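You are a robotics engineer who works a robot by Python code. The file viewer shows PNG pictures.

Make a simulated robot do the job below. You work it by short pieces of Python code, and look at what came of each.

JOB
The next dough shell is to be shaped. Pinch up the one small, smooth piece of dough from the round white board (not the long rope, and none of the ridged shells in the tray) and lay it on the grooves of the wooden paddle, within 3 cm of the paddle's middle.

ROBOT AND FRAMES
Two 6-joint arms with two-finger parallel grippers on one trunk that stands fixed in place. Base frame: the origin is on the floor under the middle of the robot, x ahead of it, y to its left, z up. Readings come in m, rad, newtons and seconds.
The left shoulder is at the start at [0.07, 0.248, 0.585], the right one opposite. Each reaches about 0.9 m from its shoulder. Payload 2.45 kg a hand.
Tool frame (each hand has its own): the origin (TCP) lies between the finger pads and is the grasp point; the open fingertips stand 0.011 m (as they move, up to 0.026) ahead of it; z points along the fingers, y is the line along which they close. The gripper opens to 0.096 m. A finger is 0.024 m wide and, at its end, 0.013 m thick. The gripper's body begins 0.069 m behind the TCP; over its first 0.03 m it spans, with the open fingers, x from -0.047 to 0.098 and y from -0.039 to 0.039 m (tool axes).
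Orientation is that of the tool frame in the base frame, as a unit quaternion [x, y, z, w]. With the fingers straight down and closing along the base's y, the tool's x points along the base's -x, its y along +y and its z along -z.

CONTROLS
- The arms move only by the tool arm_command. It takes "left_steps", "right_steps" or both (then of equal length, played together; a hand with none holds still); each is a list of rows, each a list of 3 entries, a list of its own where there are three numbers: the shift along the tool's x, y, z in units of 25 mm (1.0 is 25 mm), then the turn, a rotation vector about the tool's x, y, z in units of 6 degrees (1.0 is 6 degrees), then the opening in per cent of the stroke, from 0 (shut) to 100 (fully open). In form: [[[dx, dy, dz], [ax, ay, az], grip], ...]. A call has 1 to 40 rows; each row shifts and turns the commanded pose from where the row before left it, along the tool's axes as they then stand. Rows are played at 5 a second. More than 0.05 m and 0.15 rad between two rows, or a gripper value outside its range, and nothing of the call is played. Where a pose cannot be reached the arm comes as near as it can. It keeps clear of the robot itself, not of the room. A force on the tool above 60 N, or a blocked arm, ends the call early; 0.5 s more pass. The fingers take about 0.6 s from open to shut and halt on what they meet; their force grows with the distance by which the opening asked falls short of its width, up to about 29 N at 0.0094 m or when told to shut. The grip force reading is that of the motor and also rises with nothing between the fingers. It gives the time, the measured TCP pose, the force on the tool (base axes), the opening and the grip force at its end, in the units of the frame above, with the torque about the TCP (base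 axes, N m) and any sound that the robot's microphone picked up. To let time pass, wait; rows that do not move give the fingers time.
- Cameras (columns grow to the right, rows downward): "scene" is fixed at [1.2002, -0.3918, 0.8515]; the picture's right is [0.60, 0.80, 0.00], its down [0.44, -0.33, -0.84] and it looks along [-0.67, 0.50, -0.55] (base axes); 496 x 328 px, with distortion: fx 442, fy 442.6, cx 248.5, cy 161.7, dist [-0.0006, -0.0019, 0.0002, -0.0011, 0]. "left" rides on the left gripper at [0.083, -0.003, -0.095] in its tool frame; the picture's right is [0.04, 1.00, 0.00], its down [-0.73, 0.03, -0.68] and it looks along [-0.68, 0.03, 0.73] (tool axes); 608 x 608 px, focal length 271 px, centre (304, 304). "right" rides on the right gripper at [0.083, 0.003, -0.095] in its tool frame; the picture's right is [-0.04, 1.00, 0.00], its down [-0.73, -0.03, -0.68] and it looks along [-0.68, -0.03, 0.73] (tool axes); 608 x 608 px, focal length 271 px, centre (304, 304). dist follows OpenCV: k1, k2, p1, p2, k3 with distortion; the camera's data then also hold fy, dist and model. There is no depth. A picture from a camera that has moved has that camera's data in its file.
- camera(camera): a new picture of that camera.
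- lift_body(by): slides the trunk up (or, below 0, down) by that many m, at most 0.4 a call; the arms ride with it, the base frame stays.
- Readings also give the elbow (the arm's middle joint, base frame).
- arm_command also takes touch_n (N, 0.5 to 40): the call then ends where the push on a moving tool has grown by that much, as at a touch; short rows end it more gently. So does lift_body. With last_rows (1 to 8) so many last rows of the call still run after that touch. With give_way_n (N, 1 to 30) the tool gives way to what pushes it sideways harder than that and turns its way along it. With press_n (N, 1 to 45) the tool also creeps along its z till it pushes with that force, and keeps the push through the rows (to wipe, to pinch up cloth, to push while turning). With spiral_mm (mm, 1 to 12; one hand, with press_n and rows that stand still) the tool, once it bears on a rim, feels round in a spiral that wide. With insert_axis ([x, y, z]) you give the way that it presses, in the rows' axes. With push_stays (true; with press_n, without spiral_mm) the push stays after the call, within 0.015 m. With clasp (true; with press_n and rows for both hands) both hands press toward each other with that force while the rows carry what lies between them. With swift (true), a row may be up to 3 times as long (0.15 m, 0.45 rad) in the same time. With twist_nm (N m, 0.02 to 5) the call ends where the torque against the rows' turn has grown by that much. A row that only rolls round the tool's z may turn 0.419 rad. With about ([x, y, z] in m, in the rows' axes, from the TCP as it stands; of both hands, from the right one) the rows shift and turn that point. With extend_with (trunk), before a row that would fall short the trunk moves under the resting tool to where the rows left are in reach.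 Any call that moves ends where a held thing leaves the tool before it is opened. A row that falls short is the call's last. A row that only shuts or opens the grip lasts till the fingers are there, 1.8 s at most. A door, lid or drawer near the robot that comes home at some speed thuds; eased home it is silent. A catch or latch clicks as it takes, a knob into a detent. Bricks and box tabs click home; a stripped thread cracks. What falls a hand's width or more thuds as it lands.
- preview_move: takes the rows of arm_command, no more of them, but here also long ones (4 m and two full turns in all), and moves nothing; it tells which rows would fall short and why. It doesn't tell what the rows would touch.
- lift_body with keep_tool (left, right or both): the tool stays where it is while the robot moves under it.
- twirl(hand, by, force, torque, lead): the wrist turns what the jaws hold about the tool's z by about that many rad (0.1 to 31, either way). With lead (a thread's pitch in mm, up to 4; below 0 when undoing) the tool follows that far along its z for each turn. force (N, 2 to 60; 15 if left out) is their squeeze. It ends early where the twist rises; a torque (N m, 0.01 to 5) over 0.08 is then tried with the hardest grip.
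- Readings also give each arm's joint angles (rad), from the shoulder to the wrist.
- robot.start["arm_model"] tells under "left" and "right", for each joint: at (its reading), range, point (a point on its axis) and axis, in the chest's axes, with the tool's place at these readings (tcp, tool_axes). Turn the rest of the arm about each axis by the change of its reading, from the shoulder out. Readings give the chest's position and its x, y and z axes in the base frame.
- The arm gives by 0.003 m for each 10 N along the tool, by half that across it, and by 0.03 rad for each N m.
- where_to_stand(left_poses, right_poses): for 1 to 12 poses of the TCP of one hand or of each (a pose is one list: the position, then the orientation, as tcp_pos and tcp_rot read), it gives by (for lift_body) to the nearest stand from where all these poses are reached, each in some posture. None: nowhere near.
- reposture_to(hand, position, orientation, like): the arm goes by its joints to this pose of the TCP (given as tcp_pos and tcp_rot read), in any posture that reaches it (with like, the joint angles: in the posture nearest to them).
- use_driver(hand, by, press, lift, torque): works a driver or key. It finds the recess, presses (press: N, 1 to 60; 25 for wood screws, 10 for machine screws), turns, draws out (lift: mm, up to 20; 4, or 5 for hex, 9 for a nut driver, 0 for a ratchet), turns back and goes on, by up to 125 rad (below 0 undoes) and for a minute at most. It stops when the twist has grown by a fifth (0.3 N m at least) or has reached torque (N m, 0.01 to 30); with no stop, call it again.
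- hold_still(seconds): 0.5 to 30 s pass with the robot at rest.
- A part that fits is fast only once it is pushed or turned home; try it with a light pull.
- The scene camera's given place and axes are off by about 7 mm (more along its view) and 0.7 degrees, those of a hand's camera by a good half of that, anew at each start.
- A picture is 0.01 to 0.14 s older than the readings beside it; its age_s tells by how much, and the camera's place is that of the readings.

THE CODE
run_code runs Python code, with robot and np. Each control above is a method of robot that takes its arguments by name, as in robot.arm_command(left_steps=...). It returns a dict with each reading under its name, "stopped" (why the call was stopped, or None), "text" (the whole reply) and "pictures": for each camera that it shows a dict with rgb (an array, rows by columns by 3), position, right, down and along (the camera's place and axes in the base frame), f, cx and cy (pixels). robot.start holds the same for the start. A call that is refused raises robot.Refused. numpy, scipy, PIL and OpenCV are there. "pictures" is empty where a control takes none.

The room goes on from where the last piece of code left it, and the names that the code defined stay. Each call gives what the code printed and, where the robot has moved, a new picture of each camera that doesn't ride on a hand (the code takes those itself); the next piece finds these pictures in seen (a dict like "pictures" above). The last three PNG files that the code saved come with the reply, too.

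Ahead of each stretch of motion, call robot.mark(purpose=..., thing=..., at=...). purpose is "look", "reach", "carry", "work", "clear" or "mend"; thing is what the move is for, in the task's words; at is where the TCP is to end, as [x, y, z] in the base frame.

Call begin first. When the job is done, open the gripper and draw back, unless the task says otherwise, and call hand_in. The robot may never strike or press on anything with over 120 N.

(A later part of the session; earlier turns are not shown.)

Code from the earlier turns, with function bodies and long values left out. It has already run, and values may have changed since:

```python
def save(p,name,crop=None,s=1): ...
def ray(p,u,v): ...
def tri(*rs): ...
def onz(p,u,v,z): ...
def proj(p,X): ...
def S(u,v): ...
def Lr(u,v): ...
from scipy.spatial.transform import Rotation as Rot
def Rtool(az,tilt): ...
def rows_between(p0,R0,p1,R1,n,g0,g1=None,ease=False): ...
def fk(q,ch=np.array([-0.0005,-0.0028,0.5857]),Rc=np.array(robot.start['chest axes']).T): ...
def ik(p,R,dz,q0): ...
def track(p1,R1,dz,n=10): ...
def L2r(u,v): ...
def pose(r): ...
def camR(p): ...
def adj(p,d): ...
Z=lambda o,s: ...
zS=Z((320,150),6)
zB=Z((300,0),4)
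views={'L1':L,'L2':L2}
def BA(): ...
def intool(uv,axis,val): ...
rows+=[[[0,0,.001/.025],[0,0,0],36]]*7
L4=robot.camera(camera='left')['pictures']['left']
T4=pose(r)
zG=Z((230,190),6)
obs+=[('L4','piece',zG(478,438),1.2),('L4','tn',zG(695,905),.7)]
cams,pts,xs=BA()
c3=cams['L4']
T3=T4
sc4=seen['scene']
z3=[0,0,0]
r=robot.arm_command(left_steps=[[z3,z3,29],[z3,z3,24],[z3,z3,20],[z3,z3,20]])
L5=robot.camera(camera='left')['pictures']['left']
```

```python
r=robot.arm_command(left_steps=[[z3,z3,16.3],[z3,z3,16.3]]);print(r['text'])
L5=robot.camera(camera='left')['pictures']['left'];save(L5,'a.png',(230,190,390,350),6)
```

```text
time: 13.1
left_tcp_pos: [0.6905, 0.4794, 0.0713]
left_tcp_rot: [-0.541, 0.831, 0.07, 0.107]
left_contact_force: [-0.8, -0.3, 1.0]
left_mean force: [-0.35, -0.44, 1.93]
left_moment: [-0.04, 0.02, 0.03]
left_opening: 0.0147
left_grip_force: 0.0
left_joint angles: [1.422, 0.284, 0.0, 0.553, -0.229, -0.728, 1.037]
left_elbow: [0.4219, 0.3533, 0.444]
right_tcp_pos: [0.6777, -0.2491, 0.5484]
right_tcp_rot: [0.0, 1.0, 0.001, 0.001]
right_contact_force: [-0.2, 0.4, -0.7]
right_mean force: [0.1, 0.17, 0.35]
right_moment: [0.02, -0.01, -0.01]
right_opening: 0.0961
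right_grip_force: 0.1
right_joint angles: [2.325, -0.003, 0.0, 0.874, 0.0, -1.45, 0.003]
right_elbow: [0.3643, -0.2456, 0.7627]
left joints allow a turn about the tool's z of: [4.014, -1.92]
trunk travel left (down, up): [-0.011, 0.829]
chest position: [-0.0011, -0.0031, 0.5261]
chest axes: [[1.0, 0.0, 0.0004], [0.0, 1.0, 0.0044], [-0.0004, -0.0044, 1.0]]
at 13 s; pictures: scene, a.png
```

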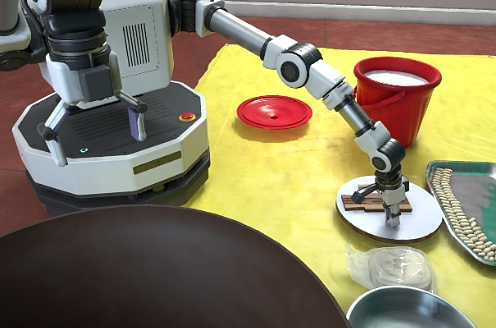

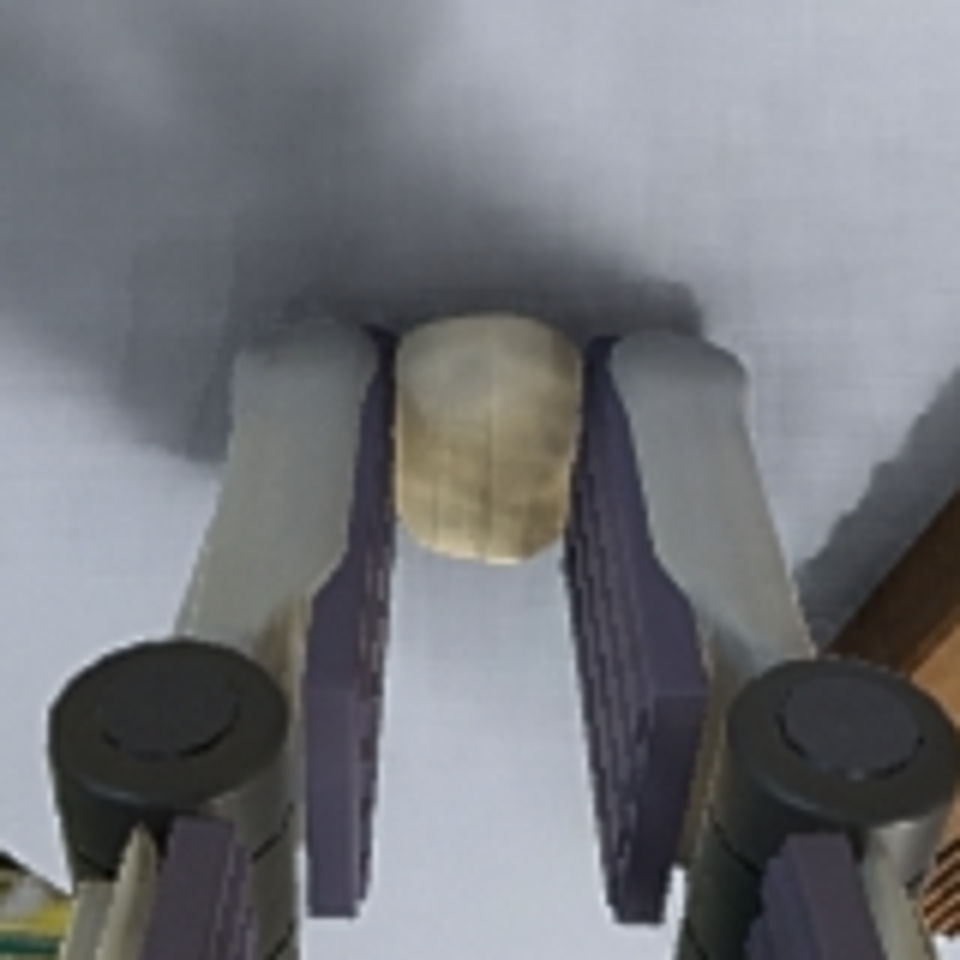

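```python
zp=0.0508
g=[onz(cams['L2'],*zB(*uv),zp) for uv in ((520,918),(703,848),(252,2),(622,2))]
print(np.round(g,4))
ga=(g[0]+g[1])/2; 
ax=(g[0]-g[2])/np.linalg.norm(g[0]-g[2])+(g[1]-g[3])/np.linalg.norm(g[1]-g[3]);ax/=np.linalg.norm(ax)
cen=(pts['hf']+pts['hn']+pts['tf']+pts['tn'])/4
goal=ga+ax*((cen-ga)@ax+0.005);azp=np.degrees(np.arctan2(ax[1],ax[0]))
print('centre',cen,'goal',goal,'az',azp,'band',np.linalg.norm(g[0]-g[1]))
Rp=Rtool(azp,15)
ptool=np.array([0.0035,0.0005,0.026])
pa,Ra=pose(r)
place=goal-Rp.apply(ptool);place[2]=pa[2]+0.011+0.0005
print('place',place)
G=16.3
up=pa+[0,0,0.038]+0.12*(place-pa)*[1,1,0]
rows=rows_between(pa,Ra,pa+[0,0,0.012],Ra,2,G)+rows_between(pa+[0,0,0.012],Ra,up,Ra,3,G)
print(robot.preview_move(left_steps=rows)['text'])
robot.mark(purpose='carry',thing='small smooth piece of dough to the grooves of the wooden paddle',at=place.tolist())
r=robot.arm_command(left_steps=rows);print(r['text'])
L6=robot.camera(camera='left')['pictures']['left'];save(L6,'a.png',(230,190,390,350),6);save(L6,'l.png',None,1.6)
```

```text
[[0.677  0.5792 0.0508]
 [0.6526 0.5972 0.0508]
 [0.5966 0.4705 0.0508]
 [0.583  0.5041 0.0508]]
centre [0.60730617 0.51238417 0.05076975] goal [0.61101494 0.51585747 0.0508    ] az 53.38009382055842 band 0.030257849440330928
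place [0.60941882 0.51287163 0.0828    ]
every row is in reach
time: 14.5
left_tcp_pos: [0.6804, 0.4821, 0.1069]
left_tcp_rot: [-0.541, 0.831, 0.071, 0.107]
left_contact_force: [-0.4, 0.6, 1.1]
left_moment: [-0.01, -0.06, 0.02]
left_opening: 0.0147
left_grip_force: 0.3
left_joint angles: [1.59, 0.311, 0.0, 0.805, -0.328, -0.641, 1.093]
left_elbow: [0.4309, 0.364, 0.5036]
right_tcp_pos: [0.6778, -0.249, 0.5483]
right_tcp_rot: [0.0, 1.0, 0.001, 0.001]
right_contact_force: [0.2, 0.2, -0.3]
right_moment: [0.0, -0.01, 0.03]
right_opening: 0.0961
right_grip_force: 0.1
right_joint angles: [2.325, -0.003, 0.0, 0.873, 0.0, -1.45, 0.003]
right_elbow: [0.3643, -0.2456, 0.7627]
left joints allow a turn about the tool's z of: [4.014, -1.92]
trunk travel left (down, up): [-0.011, 0.829]
chest position: [-0.001, -0.003, 0.5261]
chest axes: [[1.0, 0.0, 0.0002], [0.0, 1.0, 0.0042], [-0.0002, -0.0042, 1.0]]
at 15 s; pictures: scene, a.png, l.png
```

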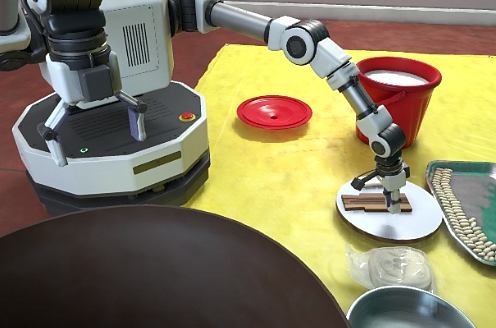

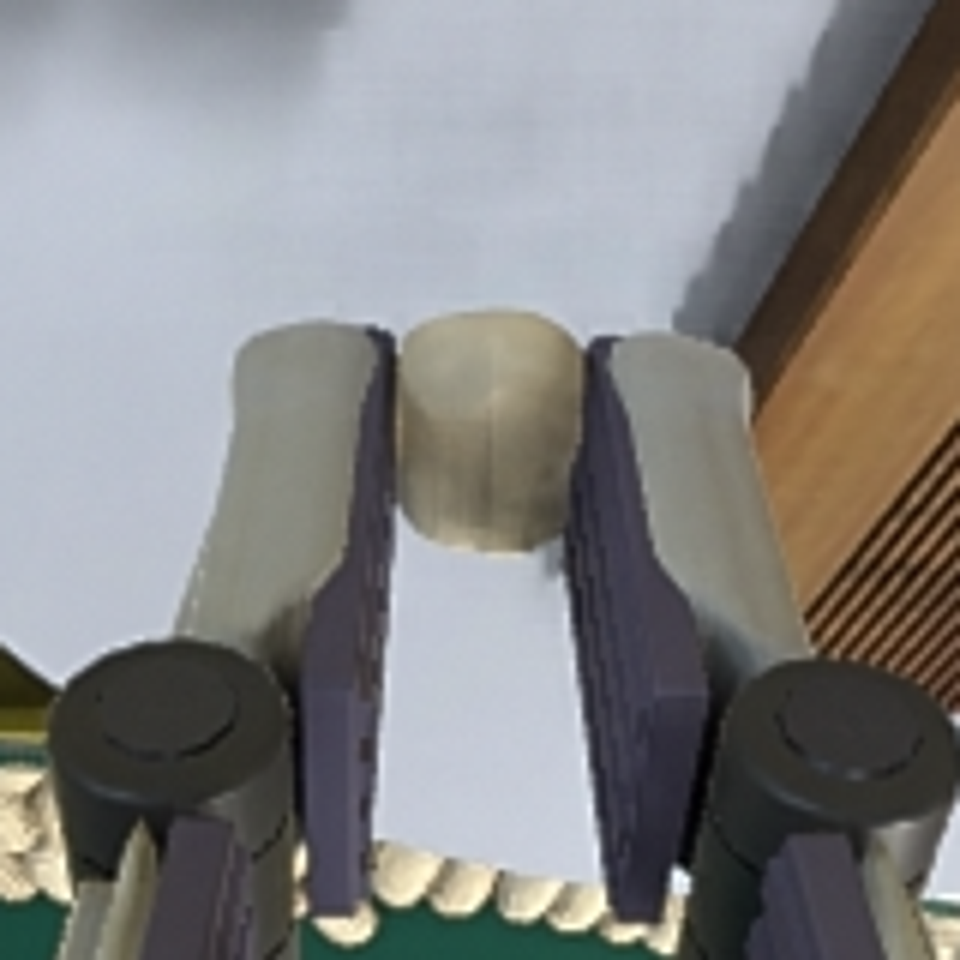

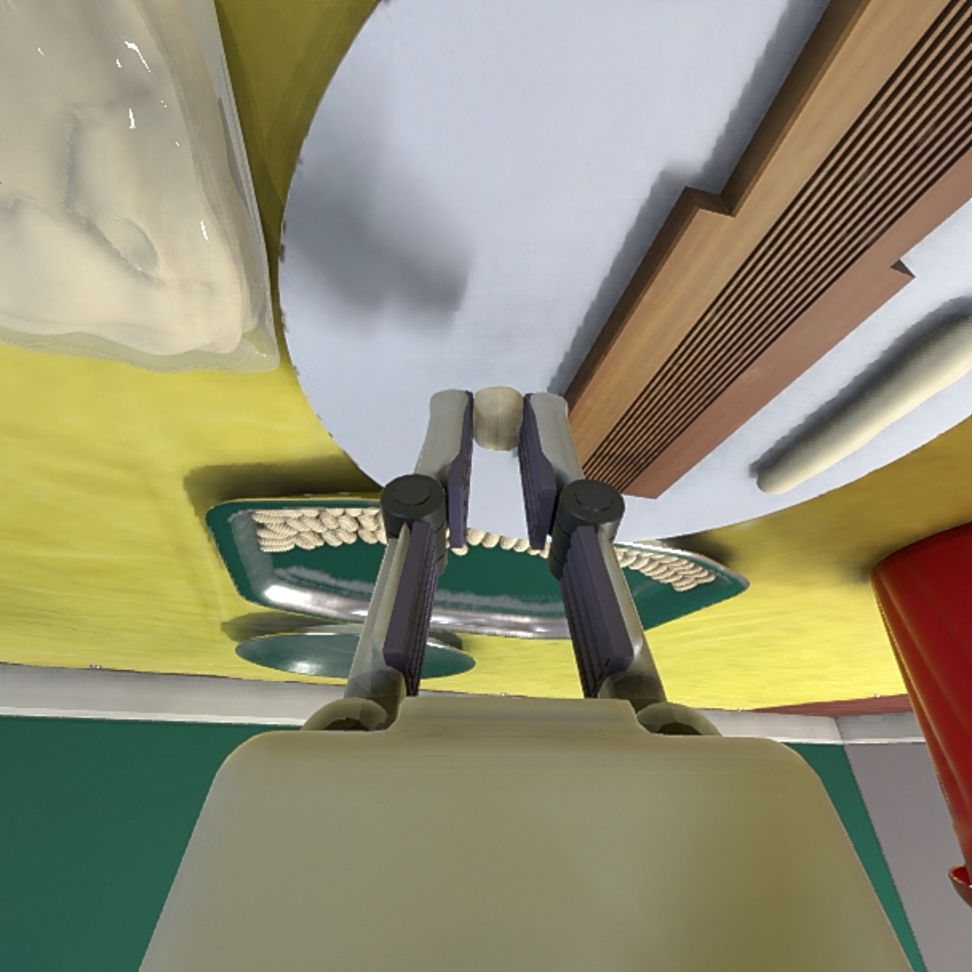

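```python
def rows_path(poses,g):
    rows=[]
    for (p0_,R0_),(p1_,R1_),gg in zip(poses[:-1],poses[1:],g):
        rows.append([(R0_.inv().apply(p1_-p0_)/0.025).tolist(),(np.degrees((R0_.inv()*R1_).as_rotvec())/6).tolist(),float(gg)])
    return rows
pa,Ra=pose(r);hov=place+[0,0,0.011];rv=(Ra.inv()*Rp).as_rotvec()
poses=[];n=8
for i in range(n+1):
    s=i/n;e=s*s*(3-2*s)
    p=pa+(hov-pa)*e;p[2]=pa[2]+(hov[2]-pa[2])*s**2+0.005*np.sin(np.pi*s)
    poses.append((p,Ra*Rot.from_rotvec(rv*e)))
rows=rows_path(poses,[G]*n)
pv=robot.preview_move(left_steps=rows);print(pv['text'])
if 'every row' in pv['text']:
    r=robot.arm_command(left_steps=rows);print(r['text'])
    L7=robot.camera(camera='left')['pictures']['left'];save(L7,'a.png',(230,170,390,330),6);save(L7,'l.png',None,1.6)
    c7=adj(L7,xs[6:12]);print('goal px',(proj(c7,goal)+.5-[230,170])*6)
```

```text
every row is in reach
time: 16.5
left_tcp_pos: [0.6099, 0.514, 0.0952]
left_tcp_rot: [-0.444, 0.886, 0.059, 0.119]
left_contact_force: [0.0, 0.2, 0.6]
left_moment: [0.01, -0.01, 0.01]
left_opening: 0.0147
left_grip_force: 0.3
left_joint angles: [1.726, 0.449, 0.0, 1.208, -0.609, -0.321, 1.04]
left_elbow: [0.409, 0.4091, 0.5463]
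right_tcp_pos: [0.6777, -0.249, 0.5484]
right_tcp_rot: [0.0, 1.0, 0.001, 0.001]
right_contact_force: [-0.5, -0.2, 0.0]
right_moment: [0.01, 0.0, -0.02]
right_opening: 0.0961
right_grip_force: 0.1
right_joint angles: [2.325, -0.003, 0.0, 0.874, 0.0, -1.45, 0.002]
right_elbow: [0.3643, -0.2456, 0.7627]
left joints allow a turn about the tool's z of: [4.014, -1.92]
trunk travel left (down, up): [-0.011, 0.829]
chest position: [-0.0011, -0.0029, 0.5261]
chest axes: [[1.0, 0.0, 0.0004], [0.0, 1.0, 0.004], [-0.0004, -0.004, 1.0]]
goal px [494.38582007 390.71864473]
at 16 s; pictures: scene, a.png, l.png
```

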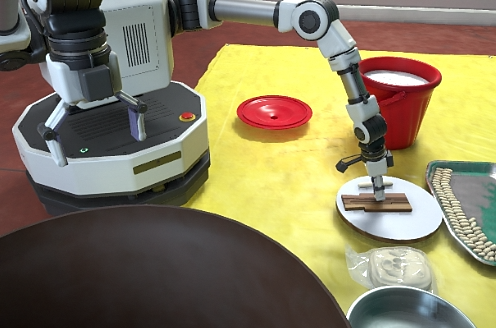

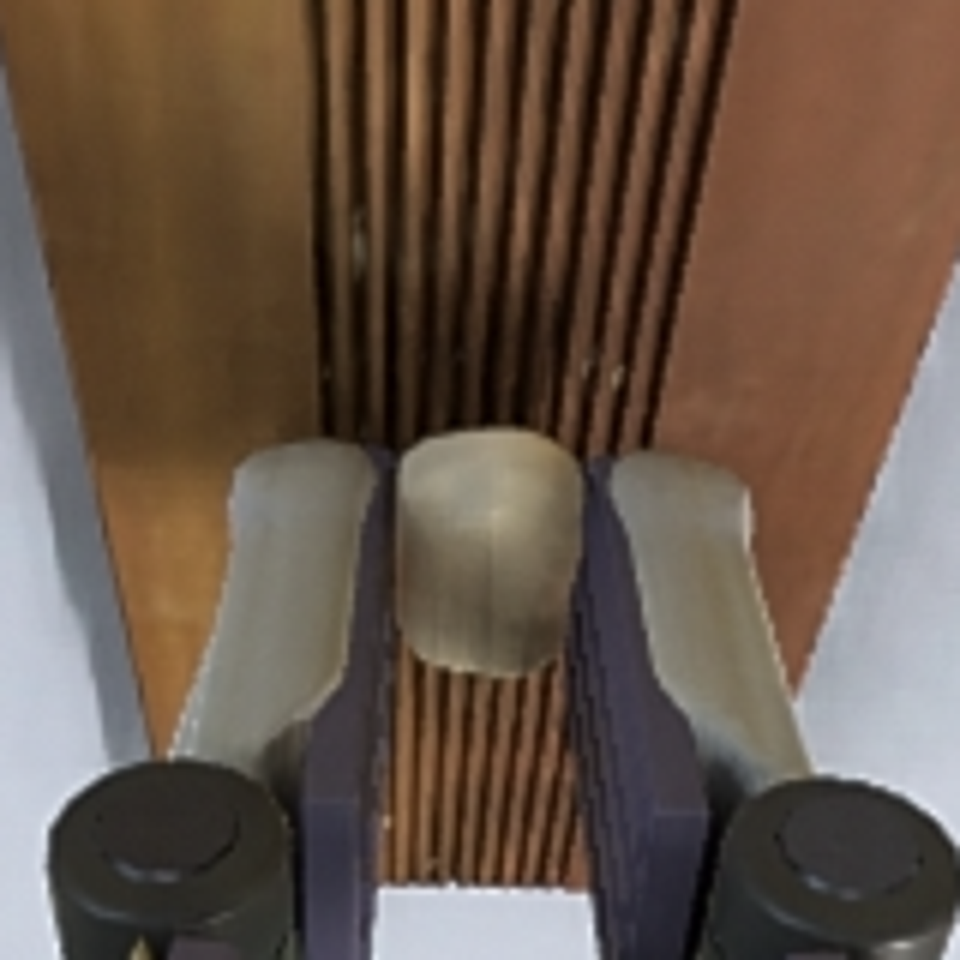

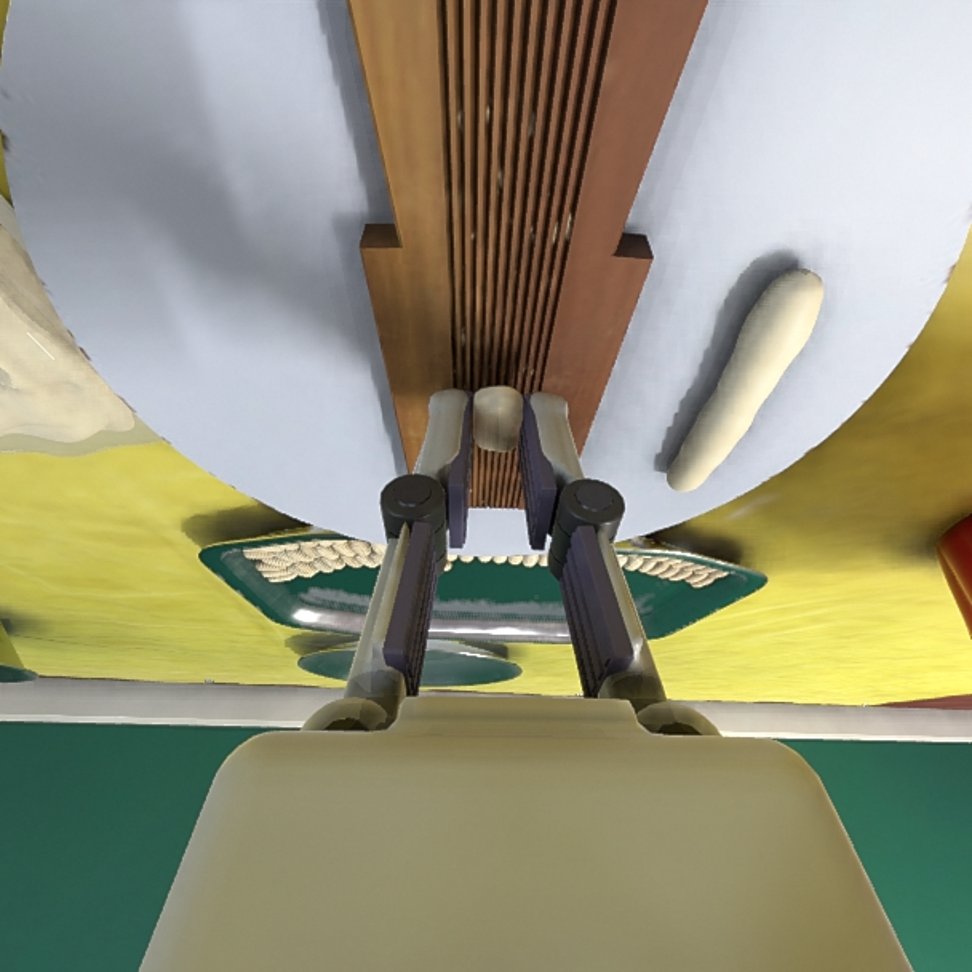

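```python
pa,Ra=pose(r)
rows=[[(Ra.inv().apply([0,0,-d])/.025).tolist(),z3,G] for d in (.004,.003,.002,.0015,.001,.001,.001)]
r=robot.arm_command(left_steps=rows,touch_n=2.5);print(r['text'])
L8=robot.camera(camera='left')['pictures']['left'];save(L8,'a.png',(230,170,390,330),6)
save(seen['scene'],'c.png',(355,175,405,220),18)
```

```text
time: 18.6
left_tcp_pos: [0.6075, 0.5145, 0.0825]
left_tcp_rot: [-0.444, 0.886, 0.059, 0.119]
left_contact_force: [1.1, 0.1, 1.2]
left_moment: [0.0, -0.01, 0.01]
left_opening: 0.0147
left_grip_force: 0.1
left_joint angles: [1.689, 0.442, 0.0, 1.176, -0.572, -0.314, 1.014]
left_elbow: [0.4108, 0.4071, 0.5353]
right_tcp_pos: [0.6776, -0.2491, 0.5485]
right_tcp_rot: [0.0, 1.0, 0.001, 0.001]
right_contact_force: [0.2, 0.0, -0.1]
right_moment: [0.02, 0.02, 0.01]
right_opening: 0.0961
right_grip_force: 0.0
right_joint angles: [2.325, -0.003, 0.0, 0.874, 0.0, -1.45, 0.003]
right_elbow: [0.3643, -0.2456, 0.7627]
left joints allow a turn about the tool's z of: [4.014, -1.92]
trunk travel left (down, up): [-0.011, 0.829]
chest position: [-0.0012, -0.003, 0.5261]
chest axes: [[1.0, -0.0001, 0.0006], [0.0001, 1.0, 0.0042], [-0.0006, -0.0042, 1.0]]
stopped in row 7 (left hand): the force on the tool changed by as much as was asked; the commanded pose now lies on the row's line, as far along as the tool got
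at 19 s; pictures: scene, a.png, c.png
```

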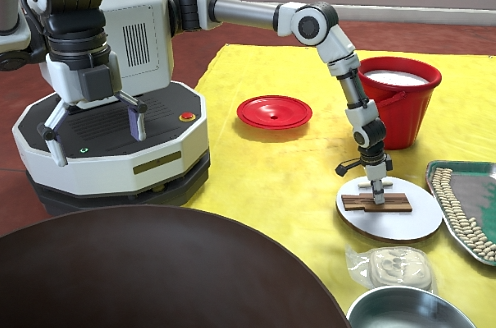

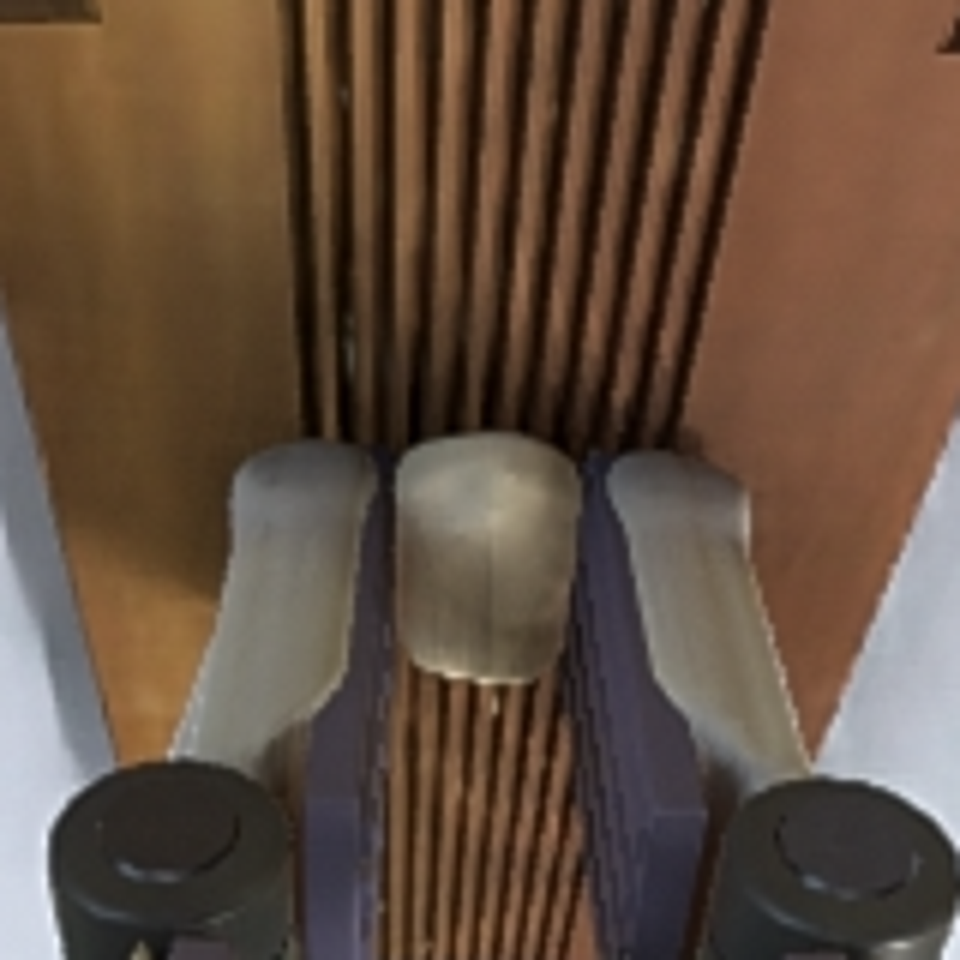

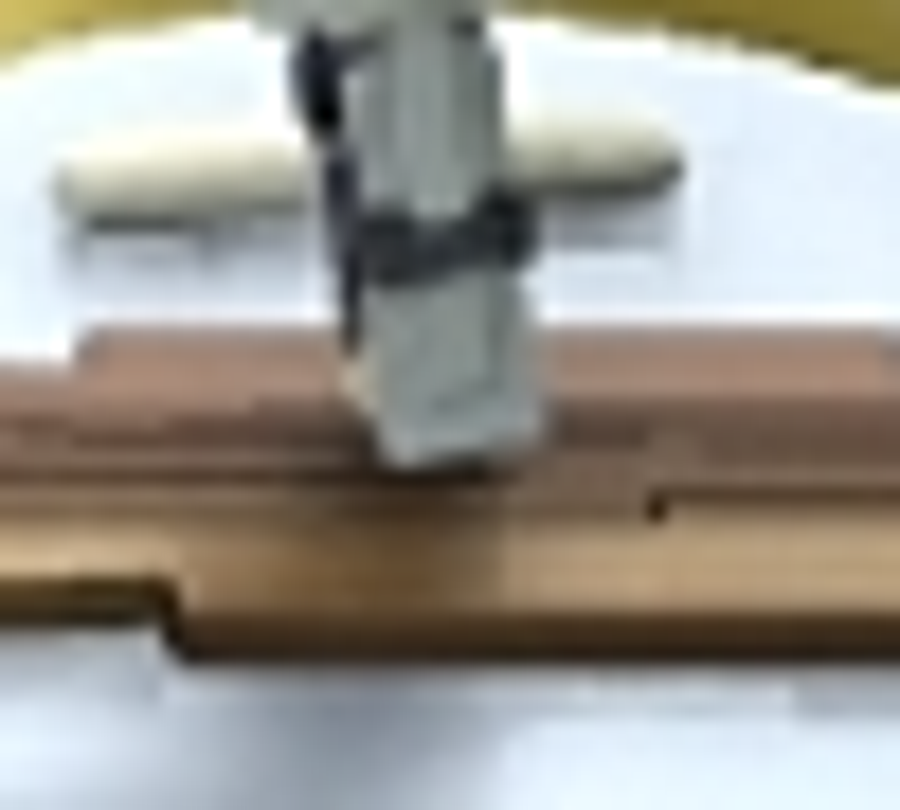

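```python
pa,Ra=pose(r)
back=pa+[0,0,0.10]-0.03*np.array([ax[0],ax[1],0])
robot.mark(purpose='clear',thing='small smooth piece of dough on the paddle',at=back.tolist())
u=(Ra.inv().apply([0,0,0.0005])/.025).tolist()
r=robot.arm_command(left_steps=[[u,z3,23],[u,z3,32],[z3,z3,42]]);print(r['text'])
L9=robot.camera(camera='left')['pictures']['left'];save(L9,'a.png',(230,170,390,330),6)
```

```text
time: 20.1
left_tcp_pos: [0.609, 0.5138, 0.0824]
left_tcp_rot: [-0.444, 0.886, 0.06, 0.118]
left_contact_force: [-0.4, 0.9, 0.6]
left_moment: [0.01, 0.01, -0.02]
left_opening: 0.0399
left_grip_force: 0.0
left_joint angles: [1.691, 0.442, 0.0, 1.176, -0.574, -0.316, 1.016]
left_elbow: [0.4082, 0.4084, 0.5393]
right_tcp_pos: [0.6777, -0.249, 0.5484]
right_tcp_rot: [0.0, 1.0, 0.001, 0.001]
right_contact_force: [-0.5, -0.7, -0.9]
right_moment: [0.01, 0.01, -0.01]
right_opening: 0.0961
right_grip_force: 0.0
right_joint angles: [2.325, -0.003, 0.0, 0.874, 0.0, -1.45, 0.002]
right_elbow: [0.3643, -0.2456, 0.7627]
left joints allow a turn about the tool's z of: [4.014, -1.92]
trunk travel left (down, up): [-0.011, 0.829]
chest position: [-0.0011, -0.0029, 0.5261]
chest axes: [[1.0, 0.0, 0.0004], [0.0, 1.0, 0.004], [-0.0004, -0.004, 1.0]]
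at 20 s; pictures: scene, a.png
```

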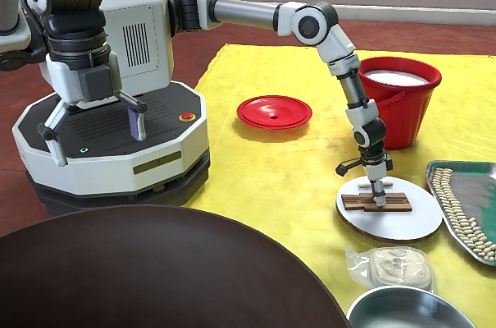

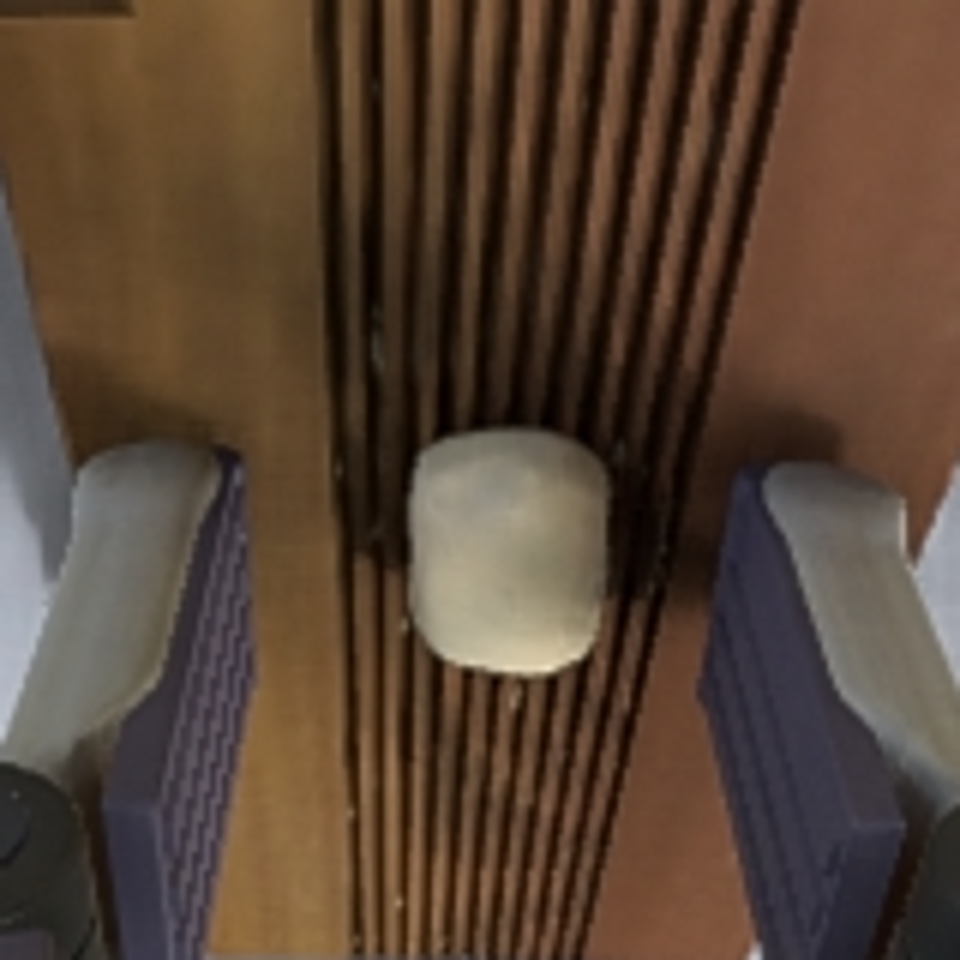

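```python
pa,Ra=pose(r)
rows=rows_between(pa,Ra,back,Ra,7,42,100,ease=True)
pv=robot.preview_move(left_steps=rows);print(pv['text'],ik(back,Ra,-0.06,r['left_joint angles'])[0].round(2))
if 'every row' in pv['text']:
    r=robot.arm_command(left_steps=rows);print(r['text'])
    L10=robot.camera(camera='left')['pictures']['left'];save(L10,'l.png',None,1.6)
    S10=robot.camera(camera='scene')['pictures']['scene'];save(S10,'a.png',(320,150,496,260),6)
```

```text
every row is in reach [ 2.02  0.49  0.    1.51 -0.99 -0.39  1.38]
time: 22.0
left_tcp_pos: [0.59, 0.4914, 0.1823]
left_tcp_rot: [-0.443, 0.887, 0.057, 0.116]
left_contact_force: [-1.0, -0.8, 0.1]
left_moment: [0.01, -0.02, 0.01]
left_opening: 0.096
left_grip_force: 0.1
left_joint angles: [2.005, 0.487, 0.0, 1.494, -0.956, -0.382, 1.339]
left_elbow: [0.3878, 0.4233, 0.6384]
right_tcp_pos: [0.6777, -0.2489, 0.5485]
right_tcp_rot: [0.0, 1.0, 0.001, 0.001]
right_contact_force: [-0.1, -0.6, 0.5]
right_moment: [-0.01, 0.02, -0.01]
right_opening: 0.0961
right_grip_force: 0.1
right_joint angles: [2.325, -0.003, 0.0, 0.873, 0.0, -1.45, 0.003]
right_elbow: [0.3643, -0.2456, 0.7627]
left joints allow a turn about the tool's z of: [4.363, -1.571]
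trunk travel left (down, up): [-0.011, 0.829]
chest position: [-0.0011, -0.0029, 0.5261]
chest axes: [[1.0, 0.0, 0.0004], [0.0, 1.0, 0.004], [-0.0004, -0.004, 1.0]]
at 22 s; pictures: scene, l.png, a.png
```

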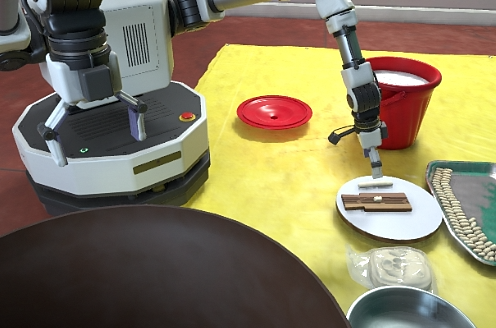

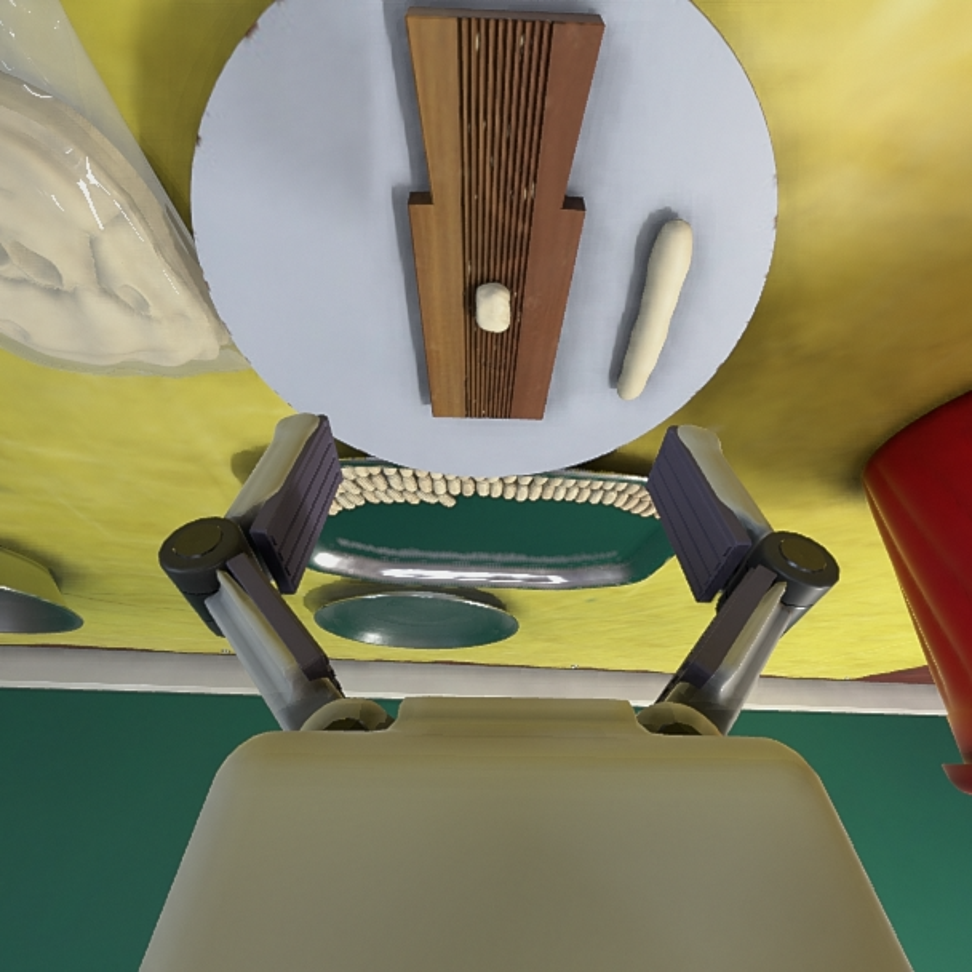

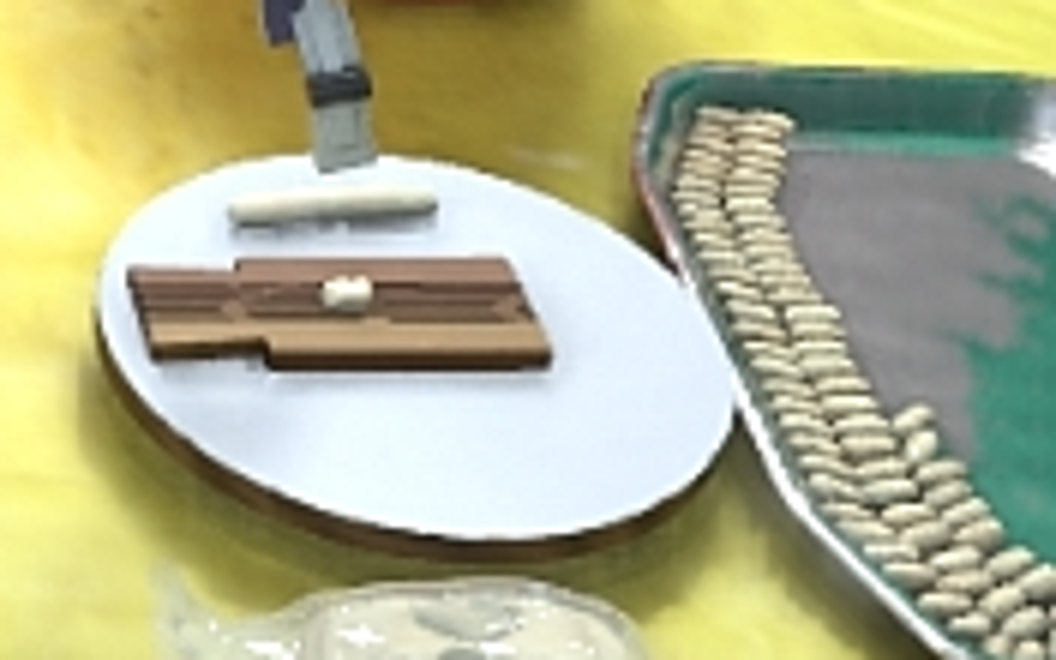

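```python
c10=adj(L10,xs[6:12]);zH=Z((0,0),1.6)
cs=np.array([onz(c10,*zH(*uv),zp) for uv in ((406,15),(604,24),(432,417),(544,419))])
pf,e=tri(ray(c10,*zH(493,307)),ray(adj(S10,xs[:6]),*zS(347,293)))
print(cs.round(4),'middle',cs.mean(0).round(4),'was',cen.round(4));print('piece',pf.round(4),e,'off',np.linalg.norm((pf-cs.mean(0))[:2]))
```

```text
[[0.5765 0.4187 0.0508]
 [0.5259 0.4561 0.0508]
 [0.6949 0.5676 0.0508]
 [0.6323 0.6124 0.0508]] middle [0.6074 0.5137 0.0508] was [0.6073 0.5124 0.0508]
piece [0.6101 0.5172 0.057 ] [np.float64(0.0002550064634329507), np.float64(0.00025500646343302145)] off 0.004438128029786796
at 22 s; pictures: none, as the robot has not moved
```

Request:
hand_in()

```text
Handed in.
```

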